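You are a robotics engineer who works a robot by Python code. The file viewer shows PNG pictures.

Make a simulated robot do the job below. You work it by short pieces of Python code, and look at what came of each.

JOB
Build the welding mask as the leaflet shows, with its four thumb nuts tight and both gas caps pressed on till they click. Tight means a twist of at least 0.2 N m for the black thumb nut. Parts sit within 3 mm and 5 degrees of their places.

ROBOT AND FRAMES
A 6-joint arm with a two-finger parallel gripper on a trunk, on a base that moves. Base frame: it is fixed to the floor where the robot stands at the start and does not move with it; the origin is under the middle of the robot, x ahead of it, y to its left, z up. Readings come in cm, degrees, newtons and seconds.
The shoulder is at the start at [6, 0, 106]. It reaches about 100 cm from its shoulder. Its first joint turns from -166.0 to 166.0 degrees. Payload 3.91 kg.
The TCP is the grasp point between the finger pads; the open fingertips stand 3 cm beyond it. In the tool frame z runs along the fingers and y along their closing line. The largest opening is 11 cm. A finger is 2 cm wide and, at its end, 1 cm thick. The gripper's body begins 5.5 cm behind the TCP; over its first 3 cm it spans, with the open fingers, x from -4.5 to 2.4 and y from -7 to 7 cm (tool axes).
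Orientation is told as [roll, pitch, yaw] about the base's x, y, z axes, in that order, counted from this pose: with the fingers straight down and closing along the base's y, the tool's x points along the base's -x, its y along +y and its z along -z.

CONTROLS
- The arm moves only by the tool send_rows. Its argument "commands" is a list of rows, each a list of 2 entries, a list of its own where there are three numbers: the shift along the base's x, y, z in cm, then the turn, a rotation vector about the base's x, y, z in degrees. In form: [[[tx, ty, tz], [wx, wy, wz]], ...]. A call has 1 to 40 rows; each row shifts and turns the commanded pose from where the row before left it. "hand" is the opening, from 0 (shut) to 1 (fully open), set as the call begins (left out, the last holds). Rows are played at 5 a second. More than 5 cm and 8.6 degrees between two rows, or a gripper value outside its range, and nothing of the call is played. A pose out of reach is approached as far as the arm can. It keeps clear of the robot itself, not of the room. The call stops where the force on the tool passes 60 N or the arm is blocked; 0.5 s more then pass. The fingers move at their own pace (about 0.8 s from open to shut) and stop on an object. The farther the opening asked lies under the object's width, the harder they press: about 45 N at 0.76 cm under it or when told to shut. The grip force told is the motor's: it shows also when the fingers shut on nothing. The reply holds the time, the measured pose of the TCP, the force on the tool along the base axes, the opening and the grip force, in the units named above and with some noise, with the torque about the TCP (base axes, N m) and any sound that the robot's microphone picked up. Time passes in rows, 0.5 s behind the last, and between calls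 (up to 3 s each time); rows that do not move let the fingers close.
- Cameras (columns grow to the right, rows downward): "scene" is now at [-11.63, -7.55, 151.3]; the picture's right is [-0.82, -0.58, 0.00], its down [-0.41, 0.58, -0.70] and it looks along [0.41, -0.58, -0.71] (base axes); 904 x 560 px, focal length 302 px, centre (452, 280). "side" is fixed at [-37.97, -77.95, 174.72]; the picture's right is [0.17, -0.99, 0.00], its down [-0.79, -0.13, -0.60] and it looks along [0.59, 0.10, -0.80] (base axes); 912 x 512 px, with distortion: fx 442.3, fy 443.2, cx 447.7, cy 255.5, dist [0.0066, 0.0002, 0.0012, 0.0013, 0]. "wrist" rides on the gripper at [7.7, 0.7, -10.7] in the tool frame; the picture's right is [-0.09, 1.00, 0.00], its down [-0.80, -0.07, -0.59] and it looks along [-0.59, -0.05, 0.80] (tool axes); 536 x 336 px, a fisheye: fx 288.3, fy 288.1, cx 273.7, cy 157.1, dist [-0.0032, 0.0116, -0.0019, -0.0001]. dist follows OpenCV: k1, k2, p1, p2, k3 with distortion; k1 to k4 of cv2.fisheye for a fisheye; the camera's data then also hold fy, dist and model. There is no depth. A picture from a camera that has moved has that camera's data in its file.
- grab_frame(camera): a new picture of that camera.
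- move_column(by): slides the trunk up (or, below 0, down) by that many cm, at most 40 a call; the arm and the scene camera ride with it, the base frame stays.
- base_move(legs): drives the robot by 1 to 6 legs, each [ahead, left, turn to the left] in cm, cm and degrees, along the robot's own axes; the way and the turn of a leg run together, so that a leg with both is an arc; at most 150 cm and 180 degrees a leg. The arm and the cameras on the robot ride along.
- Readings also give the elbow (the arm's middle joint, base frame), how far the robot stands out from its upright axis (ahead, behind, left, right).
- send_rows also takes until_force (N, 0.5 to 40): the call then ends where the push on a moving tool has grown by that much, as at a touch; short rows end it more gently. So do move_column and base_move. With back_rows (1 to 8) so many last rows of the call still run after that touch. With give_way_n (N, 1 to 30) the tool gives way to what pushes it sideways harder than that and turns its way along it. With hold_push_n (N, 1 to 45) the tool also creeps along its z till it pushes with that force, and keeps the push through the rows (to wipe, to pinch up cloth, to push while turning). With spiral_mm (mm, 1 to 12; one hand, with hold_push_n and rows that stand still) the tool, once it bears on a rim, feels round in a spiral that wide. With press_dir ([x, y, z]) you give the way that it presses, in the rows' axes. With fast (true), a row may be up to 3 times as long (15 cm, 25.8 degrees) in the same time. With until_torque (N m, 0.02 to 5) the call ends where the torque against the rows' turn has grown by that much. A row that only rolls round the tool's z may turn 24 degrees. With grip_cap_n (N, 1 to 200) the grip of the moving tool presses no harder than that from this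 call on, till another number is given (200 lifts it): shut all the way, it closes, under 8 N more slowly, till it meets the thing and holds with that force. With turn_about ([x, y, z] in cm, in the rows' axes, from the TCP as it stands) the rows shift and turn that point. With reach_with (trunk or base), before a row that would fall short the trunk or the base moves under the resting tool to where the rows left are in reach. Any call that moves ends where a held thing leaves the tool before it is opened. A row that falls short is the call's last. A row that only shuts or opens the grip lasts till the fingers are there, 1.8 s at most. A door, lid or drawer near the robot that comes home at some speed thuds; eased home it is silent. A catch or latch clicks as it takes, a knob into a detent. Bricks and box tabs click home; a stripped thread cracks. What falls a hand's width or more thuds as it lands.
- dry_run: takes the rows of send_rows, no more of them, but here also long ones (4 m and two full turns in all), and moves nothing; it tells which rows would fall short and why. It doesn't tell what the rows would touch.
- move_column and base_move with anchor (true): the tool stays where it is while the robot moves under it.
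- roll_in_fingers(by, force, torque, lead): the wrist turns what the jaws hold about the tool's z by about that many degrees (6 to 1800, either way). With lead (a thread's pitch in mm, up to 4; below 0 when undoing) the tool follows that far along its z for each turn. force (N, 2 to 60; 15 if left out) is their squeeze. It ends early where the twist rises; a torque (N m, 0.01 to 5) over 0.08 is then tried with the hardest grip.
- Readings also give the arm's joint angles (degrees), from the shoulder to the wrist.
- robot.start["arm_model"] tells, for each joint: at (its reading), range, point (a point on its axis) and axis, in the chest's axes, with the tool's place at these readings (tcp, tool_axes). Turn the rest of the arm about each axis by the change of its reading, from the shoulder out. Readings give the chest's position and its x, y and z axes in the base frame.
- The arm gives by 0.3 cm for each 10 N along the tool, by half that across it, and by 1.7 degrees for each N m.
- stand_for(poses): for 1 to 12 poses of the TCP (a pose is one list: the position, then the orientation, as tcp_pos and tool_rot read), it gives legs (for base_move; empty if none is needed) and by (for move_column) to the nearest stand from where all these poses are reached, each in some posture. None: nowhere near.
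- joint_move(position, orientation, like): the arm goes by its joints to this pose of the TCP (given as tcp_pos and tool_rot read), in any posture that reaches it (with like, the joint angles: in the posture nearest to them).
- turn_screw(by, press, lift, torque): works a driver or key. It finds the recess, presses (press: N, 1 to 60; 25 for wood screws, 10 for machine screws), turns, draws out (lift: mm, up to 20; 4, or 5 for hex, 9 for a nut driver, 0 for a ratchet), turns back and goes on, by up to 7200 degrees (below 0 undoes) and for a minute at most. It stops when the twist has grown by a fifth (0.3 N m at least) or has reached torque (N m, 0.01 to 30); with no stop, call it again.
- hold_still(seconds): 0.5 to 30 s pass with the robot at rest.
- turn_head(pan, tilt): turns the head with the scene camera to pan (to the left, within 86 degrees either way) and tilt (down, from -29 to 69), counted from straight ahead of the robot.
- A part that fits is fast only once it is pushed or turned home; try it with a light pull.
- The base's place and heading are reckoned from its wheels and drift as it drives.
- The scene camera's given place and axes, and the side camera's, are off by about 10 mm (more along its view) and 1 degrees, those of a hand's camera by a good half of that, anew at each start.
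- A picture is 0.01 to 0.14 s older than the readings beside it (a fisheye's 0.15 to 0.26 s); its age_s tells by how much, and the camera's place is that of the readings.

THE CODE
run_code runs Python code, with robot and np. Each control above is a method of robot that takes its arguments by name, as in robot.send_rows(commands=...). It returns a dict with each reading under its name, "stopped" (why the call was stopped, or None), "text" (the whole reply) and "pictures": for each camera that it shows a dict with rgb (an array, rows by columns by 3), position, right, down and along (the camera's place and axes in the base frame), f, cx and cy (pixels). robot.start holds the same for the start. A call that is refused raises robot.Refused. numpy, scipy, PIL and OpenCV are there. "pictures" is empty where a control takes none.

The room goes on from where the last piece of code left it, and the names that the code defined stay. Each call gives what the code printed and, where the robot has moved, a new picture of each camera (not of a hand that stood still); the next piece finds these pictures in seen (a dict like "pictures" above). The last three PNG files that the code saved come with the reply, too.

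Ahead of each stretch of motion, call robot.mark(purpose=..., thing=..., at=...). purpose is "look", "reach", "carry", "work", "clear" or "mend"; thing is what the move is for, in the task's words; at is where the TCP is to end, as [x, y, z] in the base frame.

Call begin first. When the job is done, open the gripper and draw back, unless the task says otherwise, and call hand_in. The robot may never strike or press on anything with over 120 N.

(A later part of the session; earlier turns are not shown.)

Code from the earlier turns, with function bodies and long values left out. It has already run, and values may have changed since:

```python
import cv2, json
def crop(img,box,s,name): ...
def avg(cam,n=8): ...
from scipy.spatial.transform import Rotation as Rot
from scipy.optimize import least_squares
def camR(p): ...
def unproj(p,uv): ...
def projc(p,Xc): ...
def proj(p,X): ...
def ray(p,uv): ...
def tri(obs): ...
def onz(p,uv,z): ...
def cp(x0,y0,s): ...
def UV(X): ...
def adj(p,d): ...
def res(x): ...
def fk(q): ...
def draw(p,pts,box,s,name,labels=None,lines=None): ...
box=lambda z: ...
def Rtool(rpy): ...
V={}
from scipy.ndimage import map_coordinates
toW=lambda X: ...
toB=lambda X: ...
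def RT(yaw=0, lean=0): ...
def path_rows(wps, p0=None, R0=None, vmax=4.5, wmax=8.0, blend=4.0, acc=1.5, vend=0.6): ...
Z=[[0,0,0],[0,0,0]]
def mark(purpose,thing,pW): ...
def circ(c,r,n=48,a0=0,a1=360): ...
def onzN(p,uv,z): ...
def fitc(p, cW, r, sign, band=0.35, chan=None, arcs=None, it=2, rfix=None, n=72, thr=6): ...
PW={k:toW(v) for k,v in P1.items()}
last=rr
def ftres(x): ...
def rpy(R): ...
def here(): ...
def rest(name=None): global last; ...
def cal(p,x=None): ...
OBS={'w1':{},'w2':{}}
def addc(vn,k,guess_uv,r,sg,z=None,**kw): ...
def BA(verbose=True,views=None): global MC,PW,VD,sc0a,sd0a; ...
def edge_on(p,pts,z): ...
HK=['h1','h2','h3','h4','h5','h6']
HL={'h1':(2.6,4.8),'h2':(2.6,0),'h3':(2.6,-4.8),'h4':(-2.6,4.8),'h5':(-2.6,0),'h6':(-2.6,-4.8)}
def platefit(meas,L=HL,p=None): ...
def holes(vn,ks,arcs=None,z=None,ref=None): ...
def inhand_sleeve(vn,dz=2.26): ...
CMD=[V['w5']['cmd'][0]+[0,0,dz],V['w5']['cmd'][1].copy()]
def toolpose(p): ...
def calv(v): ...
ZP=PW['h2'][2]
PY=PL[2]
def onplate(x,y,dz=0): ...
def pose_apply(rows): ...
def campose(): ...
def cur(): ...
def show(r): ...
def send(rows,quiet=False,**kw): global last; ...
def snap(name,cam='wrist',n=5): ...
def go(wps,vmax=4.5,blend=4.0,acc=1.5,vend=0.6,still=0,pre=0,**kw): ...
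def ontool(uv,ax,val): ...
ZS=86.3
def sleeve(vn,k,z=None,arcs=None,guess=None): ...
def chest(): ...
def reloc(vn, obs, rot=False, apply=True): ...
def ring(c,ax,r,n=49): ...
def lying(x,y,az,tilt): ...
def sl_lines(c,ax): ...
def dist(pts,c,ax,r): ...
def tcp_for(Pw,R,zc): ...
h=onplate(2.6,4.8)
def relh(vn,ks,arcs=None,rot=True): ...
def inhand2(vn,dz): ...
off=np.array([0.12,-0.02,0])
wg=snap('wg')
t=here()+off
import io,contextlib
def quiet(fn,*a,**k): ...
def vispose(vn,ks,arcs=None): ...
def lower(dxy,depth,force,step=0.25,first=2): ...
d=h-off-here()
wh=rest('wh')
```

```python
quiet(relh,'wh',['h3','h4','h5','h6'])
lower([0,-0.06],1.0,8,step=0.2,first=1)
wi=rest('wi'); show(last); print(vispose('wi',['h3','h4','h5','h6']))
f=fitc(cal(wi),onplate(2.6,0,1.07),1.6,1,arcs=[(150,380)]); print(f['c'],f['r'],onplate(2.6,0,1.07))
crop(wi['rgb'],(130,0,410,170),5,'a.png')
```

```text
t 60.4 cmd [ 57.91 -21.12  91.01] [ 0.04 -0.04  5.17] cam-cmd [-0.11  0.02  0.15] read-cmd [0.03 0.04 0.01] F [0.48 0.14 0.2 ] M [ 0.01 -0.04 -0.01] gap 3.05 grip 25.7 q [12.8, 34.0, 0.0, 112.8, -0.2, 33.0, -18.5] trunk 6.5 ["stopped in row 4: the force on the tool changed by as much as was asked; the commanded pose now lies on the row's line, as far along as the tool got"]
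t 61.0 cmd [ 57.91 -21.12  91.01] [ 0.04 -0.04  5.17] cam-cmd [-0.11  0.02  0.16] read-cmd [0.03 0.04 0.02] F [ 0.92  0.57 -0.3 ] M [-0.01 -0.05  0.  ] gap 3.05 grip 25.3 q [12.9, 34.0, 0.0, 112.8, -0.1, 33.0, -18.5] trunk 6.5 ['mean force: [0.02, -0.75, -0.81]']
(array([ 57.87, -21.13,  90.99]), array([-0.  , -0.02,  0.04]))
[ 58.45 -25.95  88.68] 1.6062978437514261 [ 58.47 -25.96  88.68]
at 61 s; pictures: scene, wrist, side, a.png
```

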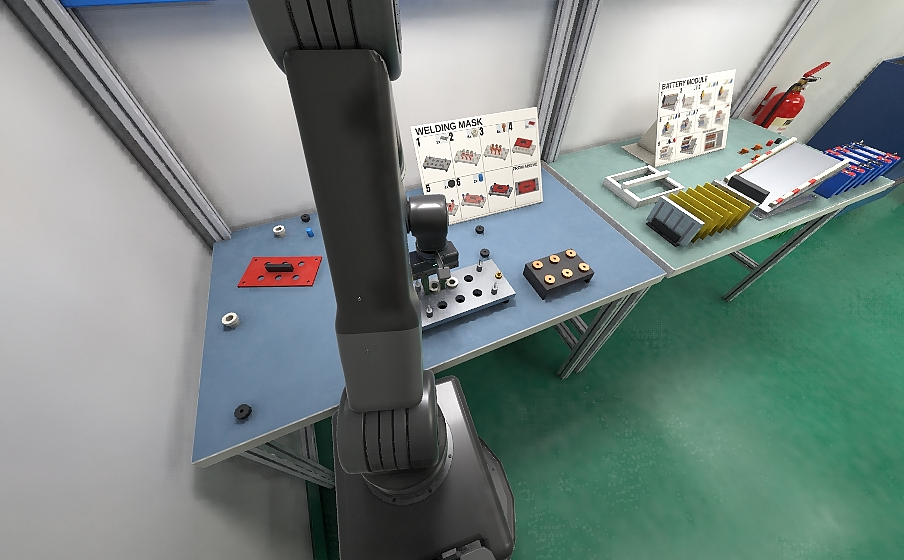

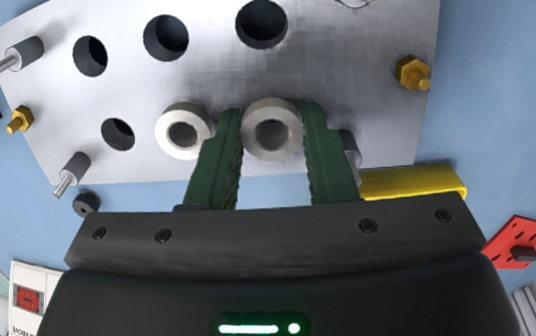

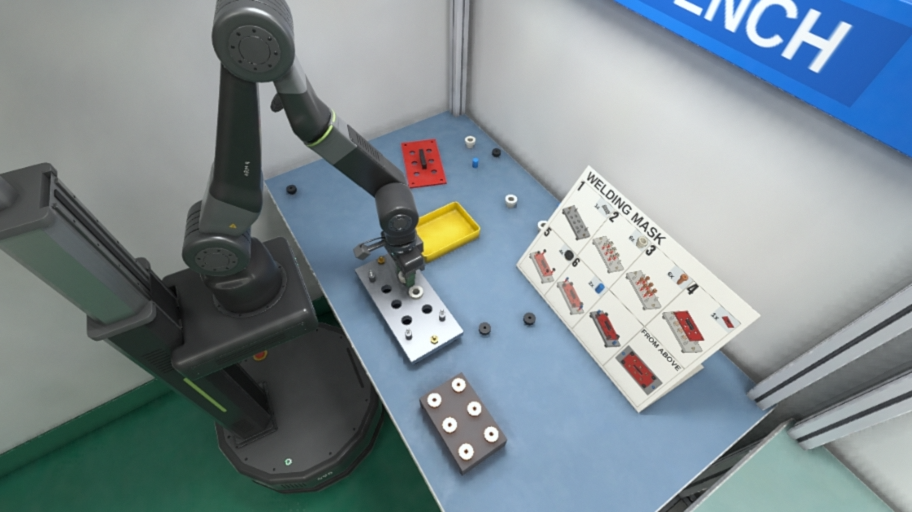

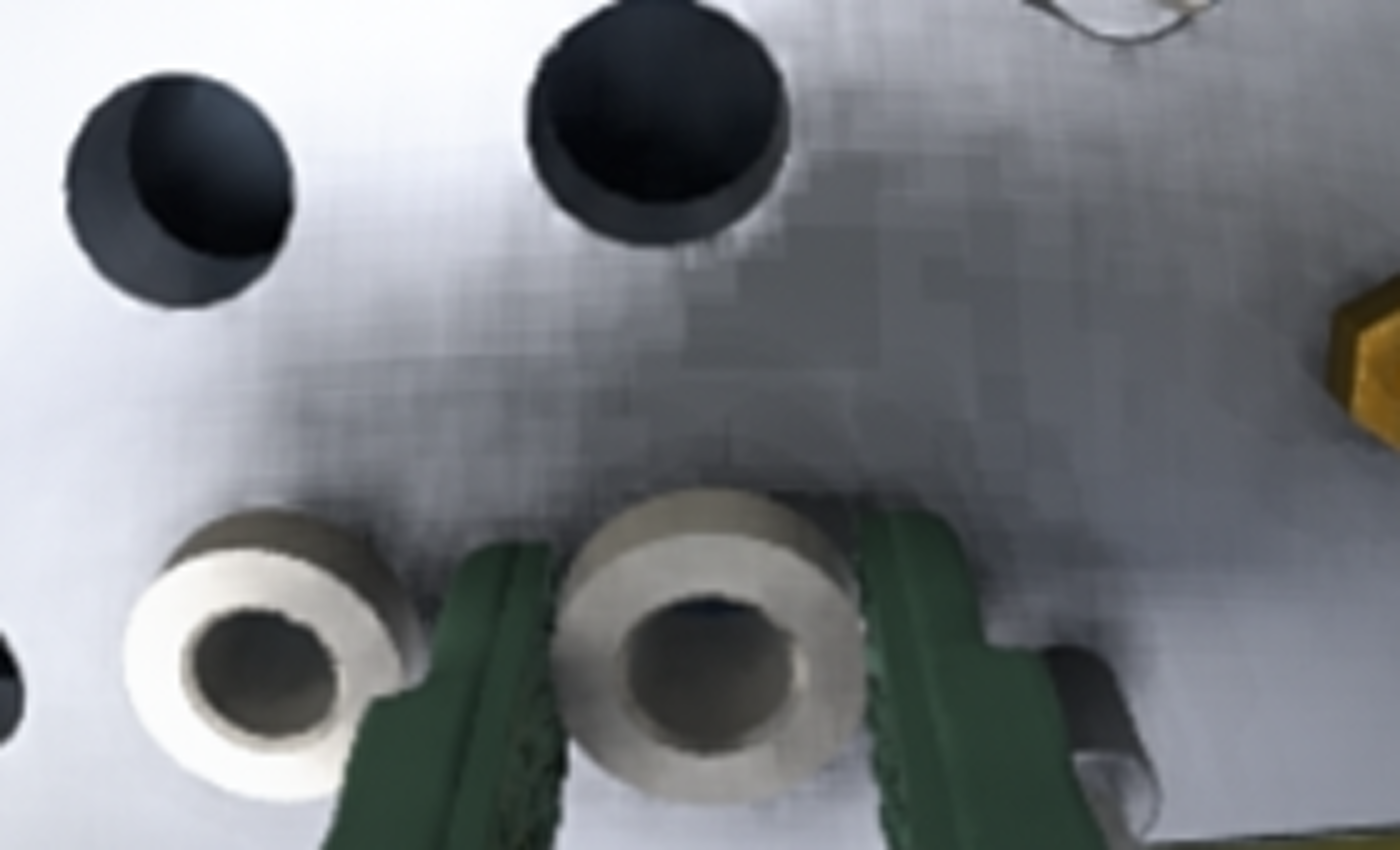

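```python
quiet(relh,'wi',['h3','h4','h5','h6'])
t=here(); mark("clear","white sleeve 2",[t[0],t[1],96])
send([Z,Z],hand=0.345)
wj=rest('wj')
for z in [88.68,89.0,89.24]:
    f=fitc(cal(wj),[58.02,-21.18,z],1.6,1,chan=[1,0,-0.5],arcs=[(-50,60),(145,225)],thr=3); print(z,f['c'],f['r'],f['rms'])
draw(cal(wj),None,(130,0,410,170),5,'a.png',lines=[toB(circ(onplate(2.6,4.8,1.07),1.6)),toB(circ(onplate(2.6,0,1.07),1.6))])
```

```text
t 62.0 cmd [ 57.87 -21.13  90.99] [ 0.04 -0.06  5.21] cam-cmd [-0.09  0.02  0.15] read-cmd [ 0.01 -0.11  0.03] F [-0.3 -0.4  0.6] M [-0.    0.01  0.  ] gap 3.73 grip 0.1 q [12.9, 34.1, 0.0, 112.8, -0.1, 33.0, -18.6] trunk 6.5 ['mean force: [0.12, -0.34, 0.4]']
88.68 [ 57.99 -21.12  88.68] 1.58368055861335 0.010425052531291668
89.0 [ 57.8  -21.13  89.  ] 1.547856644638547 0.009358781014333295
89.24 [ 57.65 -21.13  89.24] 1.5178703995786098 0.00972072614685382
at 62 s; pictures: scene, wrist, side, a.png
```

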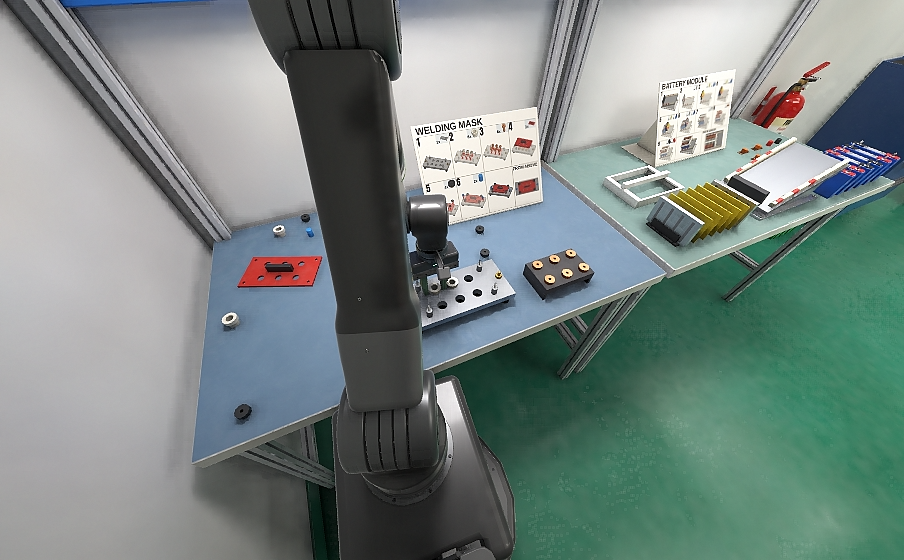

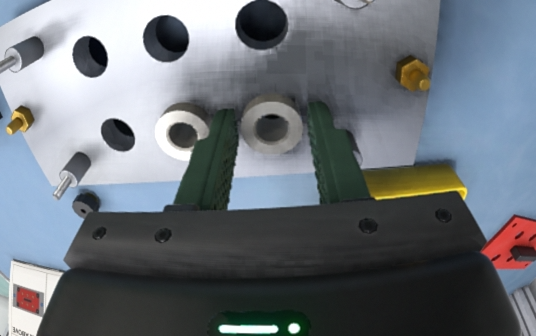

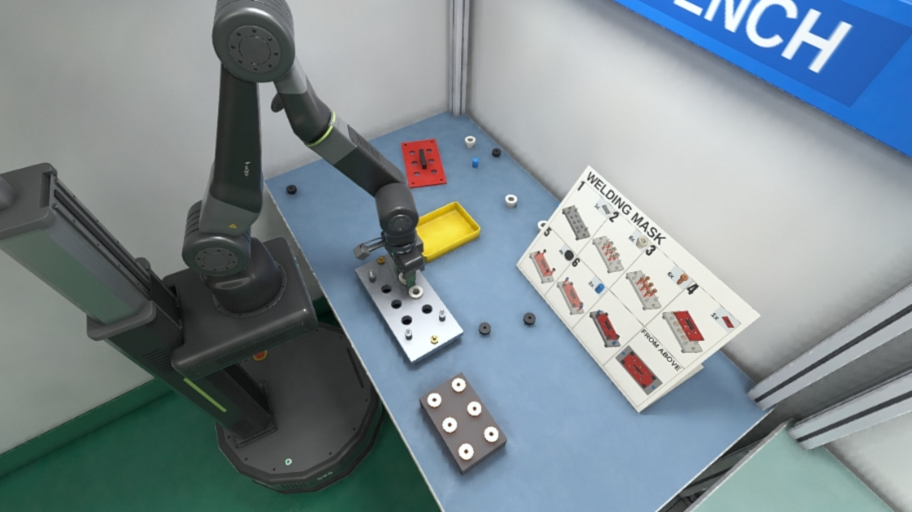

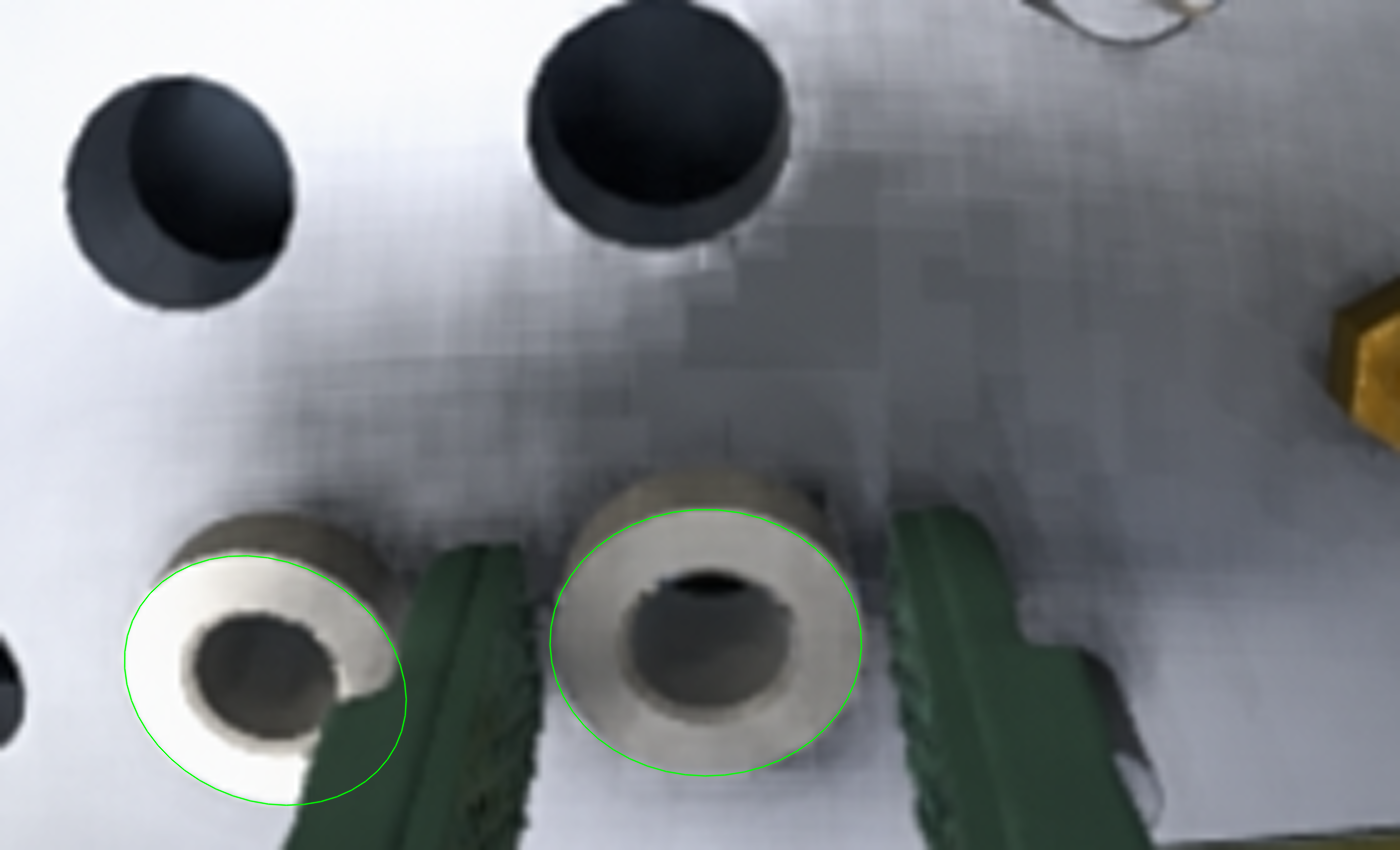

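```python
TIP=3.35
def handmask(p,held=None):
    im=p['rgb'].astype(int); m=((im[...,1]-im[...,0]>8)&(im[...,1]-im[...,2]>3)).astype(np.uint8)
    m=cv2.morphologyEx(m,cv2.MORPH_OPEN,np.ones((3,3),np.uint8)); m[:90]=0
    cv2.fillPoly(m,[np.array([(86,210),(270,206),(460,188),(490,245),(536,320),(536,336),(20,336),(60,258)])],1)
    if held is not None:
        cv2.fillConvexPoly(m,cv2.convexHull(np.round(proj(cal(p),toB(held))).astype(np.int32)),1)
    return cv2.dilate(m,np.ones((7,7),np.uint8))
def edges(p,g,mask,c,r,sign,band,arcs=None,n=72,thr=8):
    ang=np.radians(np.arange(n)*360/n) if arcs is None else np.concatenate([np.radians(np.arange(a,b,360/n)) for a,b in arcs])
    rs=np.linspace(r-band,r+band,31); out=[]
    for a in ang:
        uv=proj(p,toB(c+np.outer(rs,[np.cos(a),np.sin(a),0])))
        if uv.min()<1 or uv[:,0].max()>g.shape[1]-2 or uv[:,1].max()>g.shape[0]-2: continue
        v=map_coordinates(g,[uv[:,1],uv[:,0]],order=1); dv=np.convolve(np.gradient(v),np.ones(3)/3,'same'); dv=-sign*dv if sign else abs(dv)
        i=np.argmax(dv)
        if i<2 or i>28 or mask[int(round(uv[i,1])),int(round(uv[i,0]))]: continue
        lo=hi=i
        while lo>0 and dv[lo-1]>0.3*dv[i]: lo-=1
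        while hi<30 and dv[hi+1]>0.3*dv[i]: hi+=1
        if dv[lo:hi+1].sum()<thr: continue
        w_=dv[lo:hi+1]-0.3*dv[i]; out.append((w_[:,None]*uv[lo:hi+1]).sum(0)/w_.sum())
    return np.array(out).reshape(-1,2)
def locate(vn,feats,held=None,apply=True,pic=None,band=0.45,srot=0.12):
    # feats: (centre W, radius, sign[, channel weights]); refines the tool pose of view vn
    p=V[vn]; t0,R0=p['cmd']; mask=handmask(p,held); img=p['rgb'].astype(np.float32)
    def mk(x):
        q=dict(p); q['cmd']=(t0+x[:3],Rot.from_rotvec(np.radians(x[3:6])).as_matrix()@R0); return q
    x=np.zeros(6)
    for b_ in [band,0.22,0.15]:
        q=cal(mk(x)); Es=[edges(q,img@np.array(f[3] if len(f)>3 else [1/3]*3,np.float32),mask,np.array(f[0]),f[1],f[2],min(b_,f[1]*0.8)) for f in feats]
        def res(x):
            q=cal(mk(x)); return np.concatenate([(np.linalg.norm(toW(onzN(q,E,f[0][2]))[:,:2]-f[0][:2],axis=1)-f[1])/0.03 for f,E in zip(feats,Es) if len(E)]+[x[:3]/0.3,x[3:]/srot*2])
        s=least_squares(res,x,loss='cauchy',f_scale=2.0 if b_==band else 1.0); x=s.x
    print('  locate',toW(x[:3]),toW(x[3:]),'n',[len(E) for E in Es],'med %.3f'%(np.median(abs(s.fun))*0.03))
    if pic: 
        q=cal(mk(x)); draw(q,np.concatenate([onzN(q,E,f[0][2]) for f,E in zip(feats,Es) if len(E)]),(100,0,440,210),4,pic,lines=[toB(circ(f[0],f[1])) for f in feats])
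    if apply: p['cmd']=mk(x)['cmd']; CMD[0],CMD[1]=p['cmd'][0].copy(),p['cmd'][1].copy()
    return x
FILLED={'h1','h2'}
def platefeats(skip=()):
    return [(onplate(*HL[k],1.07),1.6,1) if k in FILLED else (onplate(*HL[k]),1.227,-1) for k in HK if k not in skip]
locate('wj',platefeats(),pic='a.png'); print(here())
t=here(); s_=np.array([94.5,-9.24,ZS])
mark("reach","white sleeve 3",[s_[0],s_[1],88.25])
go([([t[0],t[1],98.5],RT(PY)),([s_[0],s_[1],98],None),([s_[0],s_[1],93.0],None)],still=2,blend=3)
rest('wk'); PW['sC'][:2]=s_[:2]; f=sleeve('wk','sC')
```

```text
locate [-0.02 -0.02  0.02] [ 0.24 -0.07 -0.06] n [48, 48, 72, 59, 72, 72] med 0.011
[ 57.86 -21.15  91.01]
t 65.7 cmd [94.5  -9.24 93.  ] [0.   0.   5.38] cam-cmd [-0.1   0.13  0.2 ] read-cmd [-0.12  0.1   0.15] F [-0.56 -0.58 -0.5 ] M [-0.05 -0.02  0.  ] gap 3.73 grip 0.0 q [-3.8, 63.7, 0.0, 43.8, -0.1, 72.3, -2.5] trunk 6.5 ['mean force: [0.01, -0.12, -0.06]']
  sC [94.69 -9.35 86.3 ] r 1.585 rms 0.006 n 72 by size [94.76 -9.35 86.14]
at 66 s; pictures: scene, wrist, side, a.png
```

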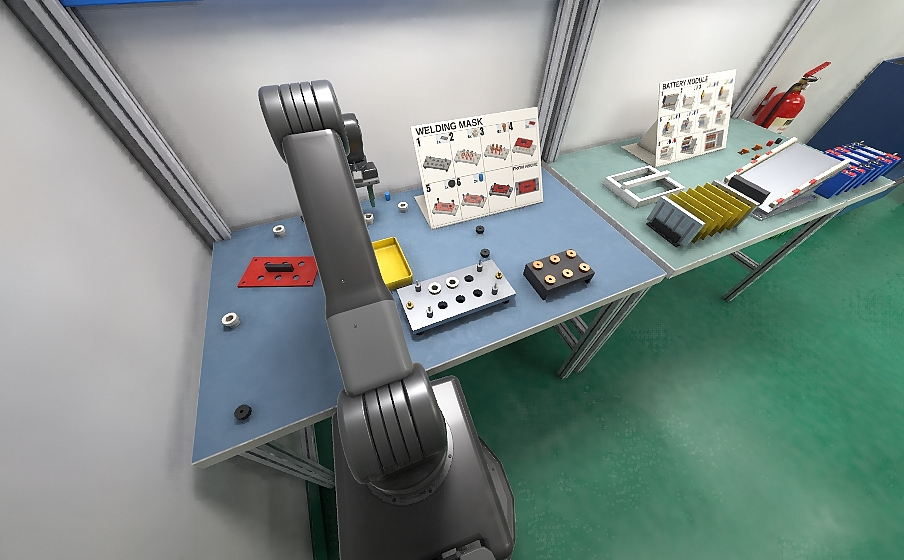

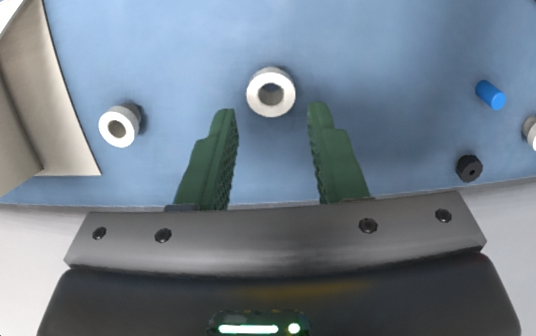

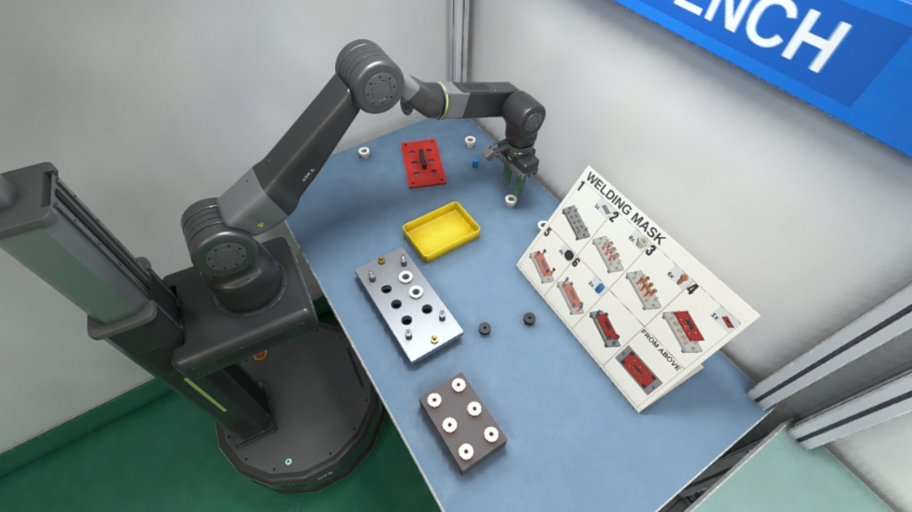

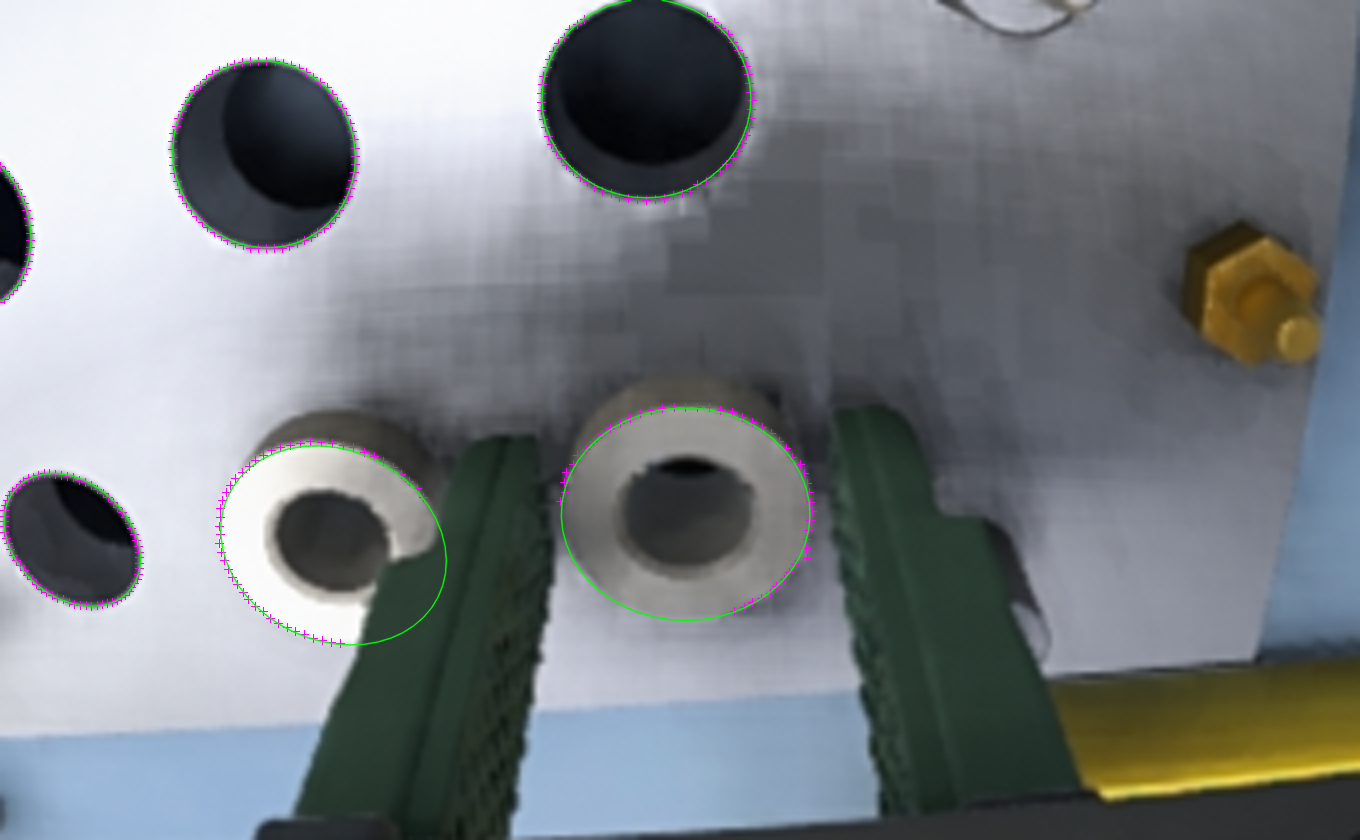

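```python
print(last['tool_rot'],rpy(campose()[1]))
sleeve('wk','sD')
CMD[1]=Rot.from_rotvec(np.radians(toB([-0.2,0.07,0]))).as_matrix()@CMD[1]   # the tilt found by the last fit was noise
_locate=locate
def locate(vn,feats,held=None,apply=True,**kw):
    R0=CMD[1].copy(); x=_locate(vn,feats,held,apply,**kw)
    if apply: CMD[1]=R0; 
    return x
def pick_sleeve(c,n,R=None):
    g=np.array([c[0],c[1],c[2]+1.9])
    go([(g+[0,0,2],R),(g,None)],vmax=2.0,acc=1.0,vend=0.4,blend=1,hand=0.41,quiet=True)
    send([Z,Z,Z],hand=0.0,grip_cap_n=32)
    snap(n); o1,o2=inhand2(n,1.9)
    assert 2.95<last['finger_gap']<3.25
    return (o1+o2)/2
def heldpts(off):
    t=here()+off; return np.r_[circ(t,1.62),circ(t-[0,0,1.07],1.62),circ(t-[0,0,2.55],1.2)]
def over_hole(k,off,n,thing,via=[],R=None):
    h=onplate(*HL[k]); t=here(); zt=ZP+2.55+0.55-off[2]
    mark("carry",thing,[h[0]-off[0],h[1]-off[1],91.1])
    go([([t[0],t[1],97.5],None)]+via+[([h[0]-off[0],h[1]-off[1],97.5],RT(PY) if R is None else R),([h[0]-off[0],h[1]-off[1],zt],None)],still=2,blend=2.5,vmax=4,acc=0.9,vend=0.4)
    assert last['stopped'] is None
    rest(n); locate(n,platefeats(),held=heldpts(off),pic='a.png'); d=h-off-here(); print('to go',d[:2],last['tool_rot'],rpy(campose()[1])); return d
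off=pick_sleeve([94.68,-9.35,86.22],'wl',RT(PY))
d=over_hole('h3',off,'wm',"white sleeve 3")
```

```text
[-0.1, 0.0, -47.9] [0.02 0.   5.61]
  sD [ 97.19 -21.17  86.3 ] r 1.591 rms 0.008 n 72 by size [ 97.25 -21.23  86.21]
t 69.5 cmd [94.68 -9.35 88.12] [0.   0.   5.38] cam-cmd [-0.08 -0.    0.07] read-cmd [-0.05  0.16 -0.03] F [-0.33 -0.62 -0.1 ] M [ 0.01  0.03 -0.02] gap 3.08 grip 25.9 q [-3.7, 67.8, 0.0, 44.1, -0.1, 68.2, -2.6] trunk 6.5 ['mean force: [0.01, -0.05, -0.19]']
  in hand [ 0.19  0.01 -1.9 ] by size [ 0.13  0.01 -1.81] r 1.612 rms 0.006 n 38
t 73.6 cmd [ 58.76 -30.74  92.56] [0.   0.   5.38] cam-cmd [-0.09 -0.09 -0.03] read-cmd [-0.14 -0.08 -0.06] F [-0.16  0.12  0.  ] M [ 0.01 -0.01  0.  ] gap 3.08 grip 26.2 q [26.1, 36.3, 0.0, 103.0, -0.2, 40.9, -32.2] trunk 6.5 ['mean force: [0.13, 0.07, -0.35]']
  locate [-0.17 -0.11  0.09] [-0.43 -0.52  0.01] n [72, 63, 0, 63, 54, 57] med 0.014
to go [0.17 0.11] [0.0, 0.2, -48.0] [0.04 0.23 5.7 ]
at 74 s; pictures: scene, wrist, side, a.png
```

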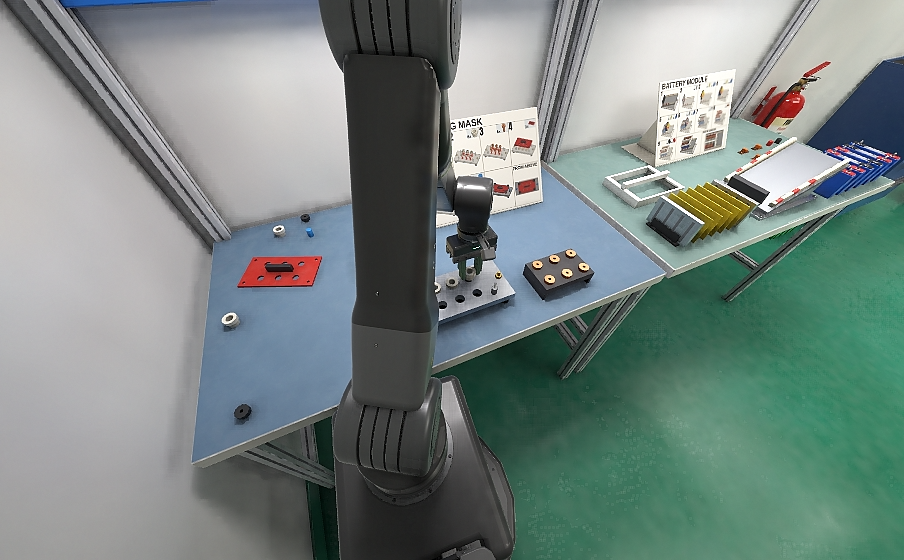

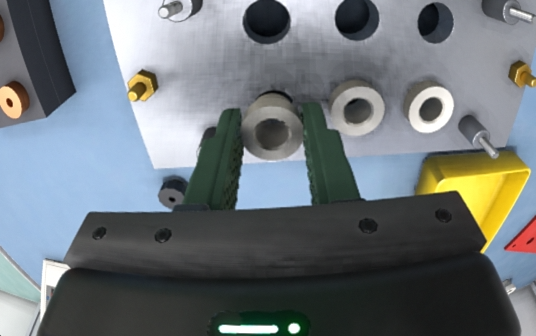

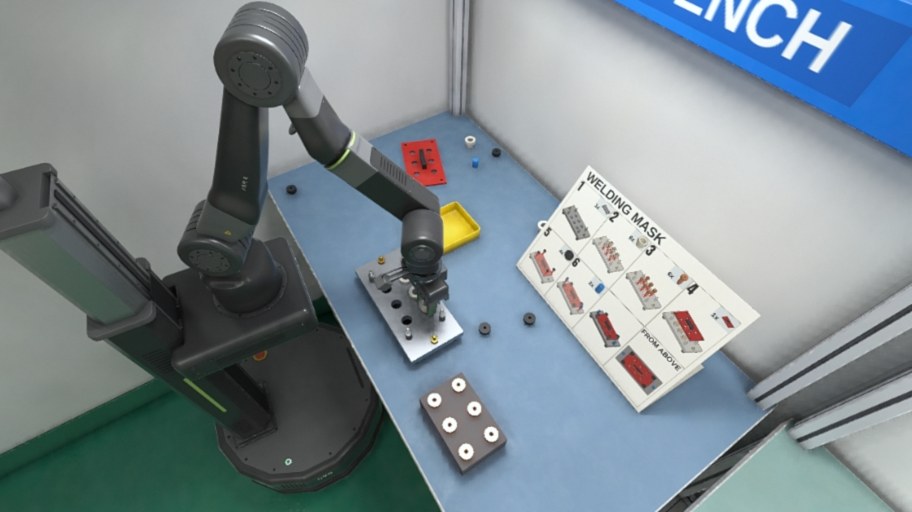

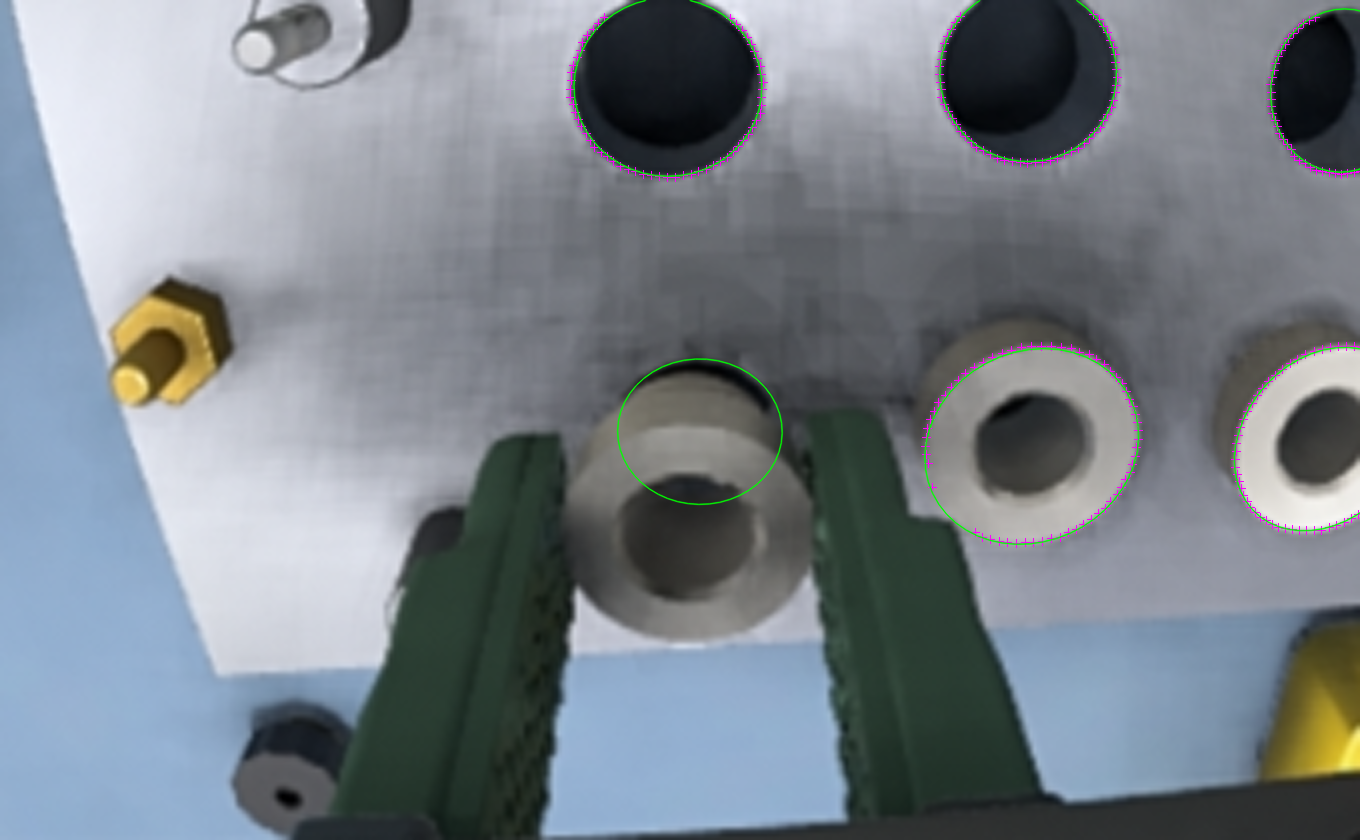

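```python
V['wm']['cmd']=(V['wm']['cmd'][0],CMD[1].copy())
for hs in [0.95,1.0,1.07,1.15]:
    fe=[(onplate(*HL[k],hs),1.6,1) if k in FILLED else (onplate(*HL[k]),1.237,-1) for k in HK]
    print(hs); locate('wm',fe,held=heldpts(off),apply=False,srot=0.01); locate('wm',fe,held=heldpts(off),apply=False,srot=0.3)
locate('wm',[f for f in fe if f[2]<0],held=heldpts(off),apply=False,srot=0.01)
t=here()+off
draw(cal(V['wm']),None,(200,50,350,190),8,'a.png',lines=[toB(circ(t,1.6)),toB(circ(t-[0,0,2.5],1.17,a0=100,a1=260)),toB(circ(onplate(*HL['h3']),1.23,a0=100,a1=260))])
```

```text
0.95
  locate [ 0.05 -0.02 -0.16] [-0.  0.  0.] n [72, 63, 0, 62, 54, 57] med 0.015
  locate [ 0.12  0.02 -0.12] [-0.53  0.75  0.1 ] n [72, 63, 0, 63, 54, 57] med 0.010
1.0
  locate [ 0.05 -0.03 -0.14] [-0.  0.  0.] n [72, 63, 0, 62, 54, 57] med 0.014
  locate [ 0.08  0.01 -0.08] [-0.5   0.35  0.09] n [72, 63, 0, 62, 54, 57] med 0.010
1.07
  locate [ 0.05 -0.03 -0.09] [-0. -0.  0.] n [72, 63, 0, 62, 54, 57] med 0.012
  locate [0.02 0.01 0.  ] [-0.48 -0.36  0.04] n [72, 63, 0, 62, 54, 57] med 0.013
1.15
  locate [ 0.05 -0.04 -0.02] [-0. -0.  0.] n [72, 63, 0, 62, 53, 57] med 0.021
  locate [-0.06  0.01  0.12] [-0.64 -1.12 -0.03] n [72, 63, 0, 62, 54, 57] med 0.016
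  locate [ 0.05 -0.03 -0.12] [-0. -0.  0.] n [0, 62, 54, 57] med 0.011
at 74 s; pictures: a.png
```

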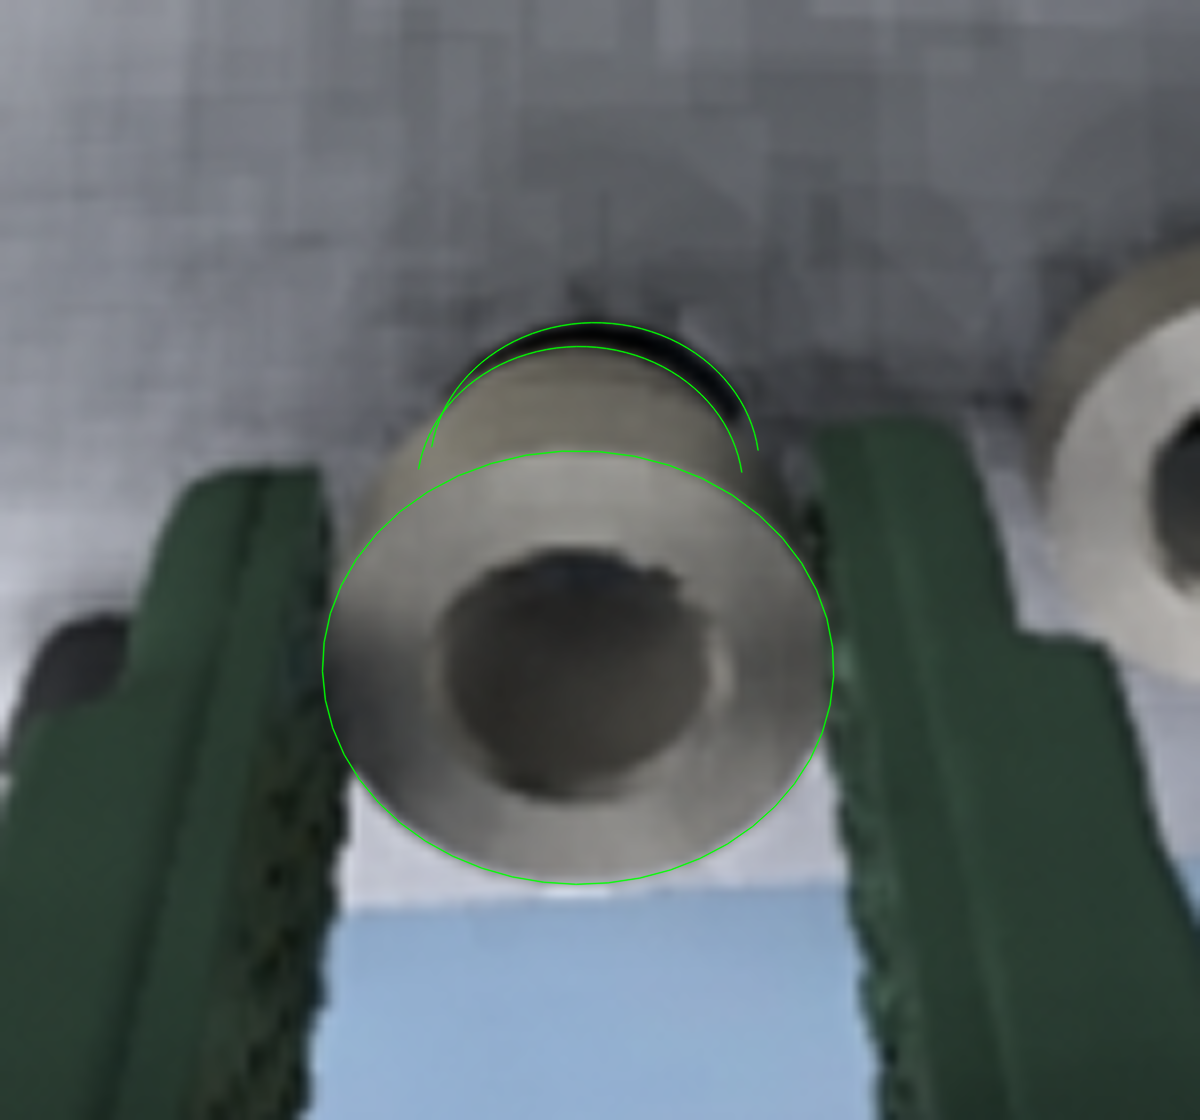

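```python
HS=1.03
def platefeats(skip=()):
    return [(onplate(*HL[k],HS),1.6,1) if k in FILLED else (onplate(*HL[k]),1.237,-1) for k in HK if k not in skip]
def locate(vn,feats,held=None,apply=True,srot=0.01,**kw):
    R0=CMD[1].copy(); x=_locate(vn,feats,held,apply,srot=srot,**kw)
    if apply: CMD[1]=R0
    return x
locate('wm',platefeats(),held=heldpts(off))
def insert(k,off,zend,force=9,gain=0.75):
    d=onplate(*HL[k])-off-here(); dz=here()[2]-zend; print('corr',d[:2],'down',round(dz,2))
    n=max(int(np.ceil((dz-0.2)/0.3)),1)
    rows=[[(toB([d[0]*gain/2,d[1]*gain/2,-0.1])).tolist(),[0,0,0]]]*2+[[[0,0,-(dz-0.2)/n],[0,0,0]]]*n
    return send(rows,until_force=force)
insert('h3',off,91.1)
rest('wn'); locate('wn',platefeats(),held=heldpts(off)); print(here())
```

```text
locate [ 0.05 -0.03 -0.12] [-0. -0.  0.] n [72, 63, 0, 62, 54, 57] med 0.013
corr [0.12 0.14] down 1.43
t 75.8 cmd [ 58.73 -30.78  91.1 ] [0.   0.   5.38] cam-cmd [0.12 0.09 0.17] read-cmd [0.2  0.01 0.12] F [-2.36 -1.86  0.  ] M [-0.03  0.11  0.  ] gap 3.08 grip 26.1 q [25.7, 38.0, 0.0, 103.1, -0.4, 39.1, -31.6] trunk 6.5 []
  locate [0.07 0.05 0.13] [-0.  0.  0.] n [72, 62, 0, 62, 53, 57] med 0.013
[ 58.81 -30.73  91.23]
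at 76 s; pictures: scene, wrist, side
```

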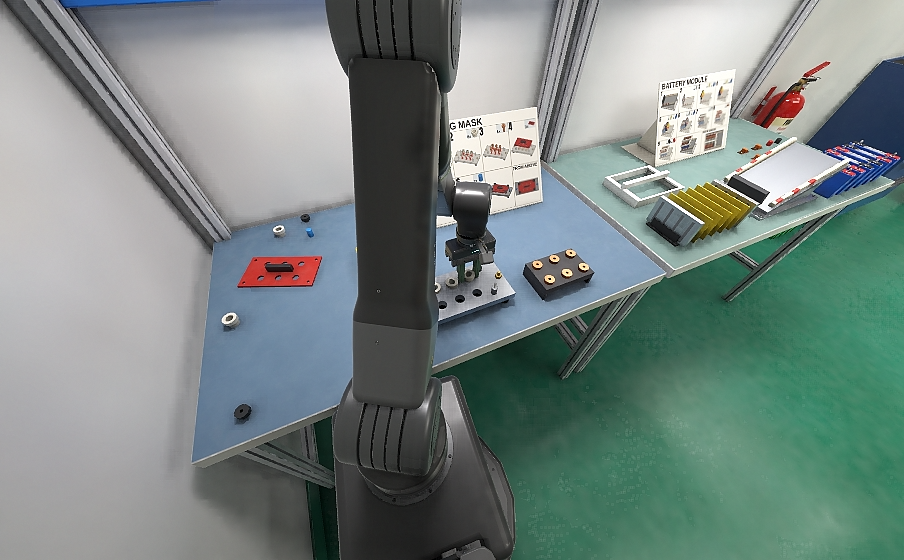

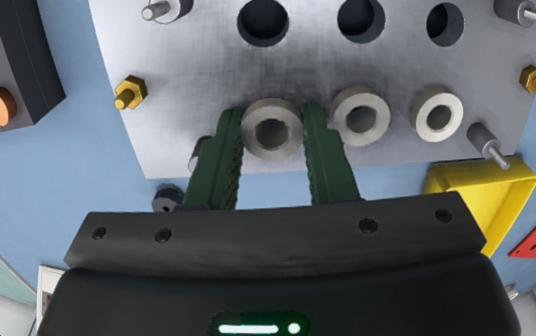

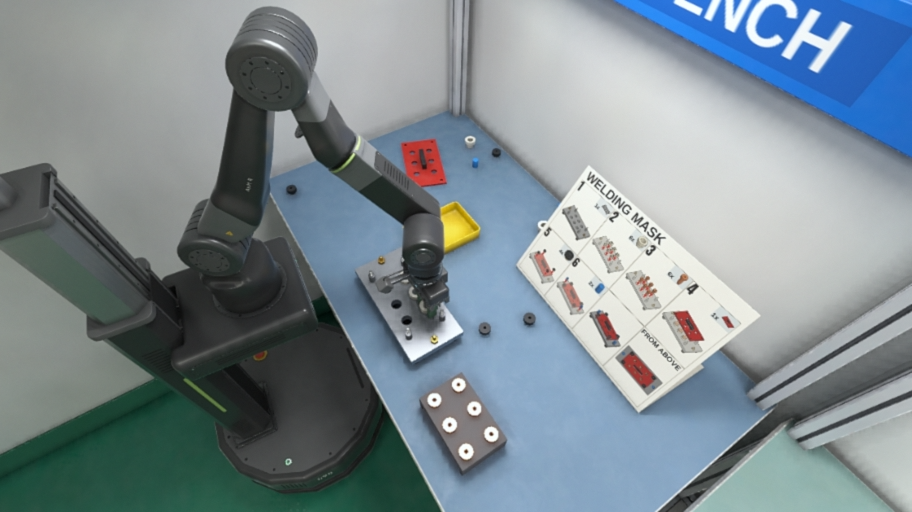

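```python
t=here(); mark("clear","white sleeve 3",[t[0],t[1],96])
send([Z,Z],hand=0.345,quiet=True)
FILLED.add('h3'); snap('wo'); locate('wo',platefeats(),pic='a.png')
f=fitc(cal(V['wo']),onplate(*HL['h3'],HS),1.6,1,chan=[1,0,-0.5],arcs=[(-50,60),(145,225)],thr=3); print(f['c']-onplate(*HL['h3'],HS),f['r'])
assert abs(f['r']-1.6)<0.035
t=here(); RD=RT(PY-90,12); s_=np.array([97.2,-21.2,86.25]); g=tcp_for(s_-[0,0,0.5],RD,2.4); pre=g-toW(RD[:,2])*5
mark("reach","white sleeve 4",g)
rows=path_rows([([t[0],t[1],98.5],RT(PY)),([88,-17,98],RD),(pre+[0,0.7,3],None),(pre,None)],*cur(),blend=3)+[Z,Z]
print(robot.dry_run(commands=rows)['text'])
send(rows)
rest('wp'); PW['sD'][:2]=s_[:2]; f=sleeve('wp','sD')
sd=snap('sd5','side'); crop(sd['rgb'],(420,80,640,300),5,'b.png')
```

```text
locate [ 0.14  0.06 -0.13] [-0.    0.    0.22] n [72, 53, 61, 59, 50, 53] med 0.009
[-0.01  0.    0.  ] 1.588698096579518
every row is in reach
t 81.8 cmd [ 97.06 -19.67  92.99] [  0.   -12.   -84.62] cam-cmd [0.   0.15 0.08] read-cmd [ 0.06 -0.04  0.07] F [-0.1  0.2 -0.2] M [-0.03 -0.01  0.02] gap 3.77 grip 0.1 q [1.5, 68.7, 0.0, 36.5, -12.4, 73.8, 85.8] trunk 6.5 ['mean force: [0.06, -0.1, -0.1]']
  sD [ 97.15 -21.36  86.3 ] r 1.593 rms 0.007 n 72 by size [ 97.15 -21.41  86.23]
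at 82 s; pictures: scene, wrist, side, a.png, b.png
```

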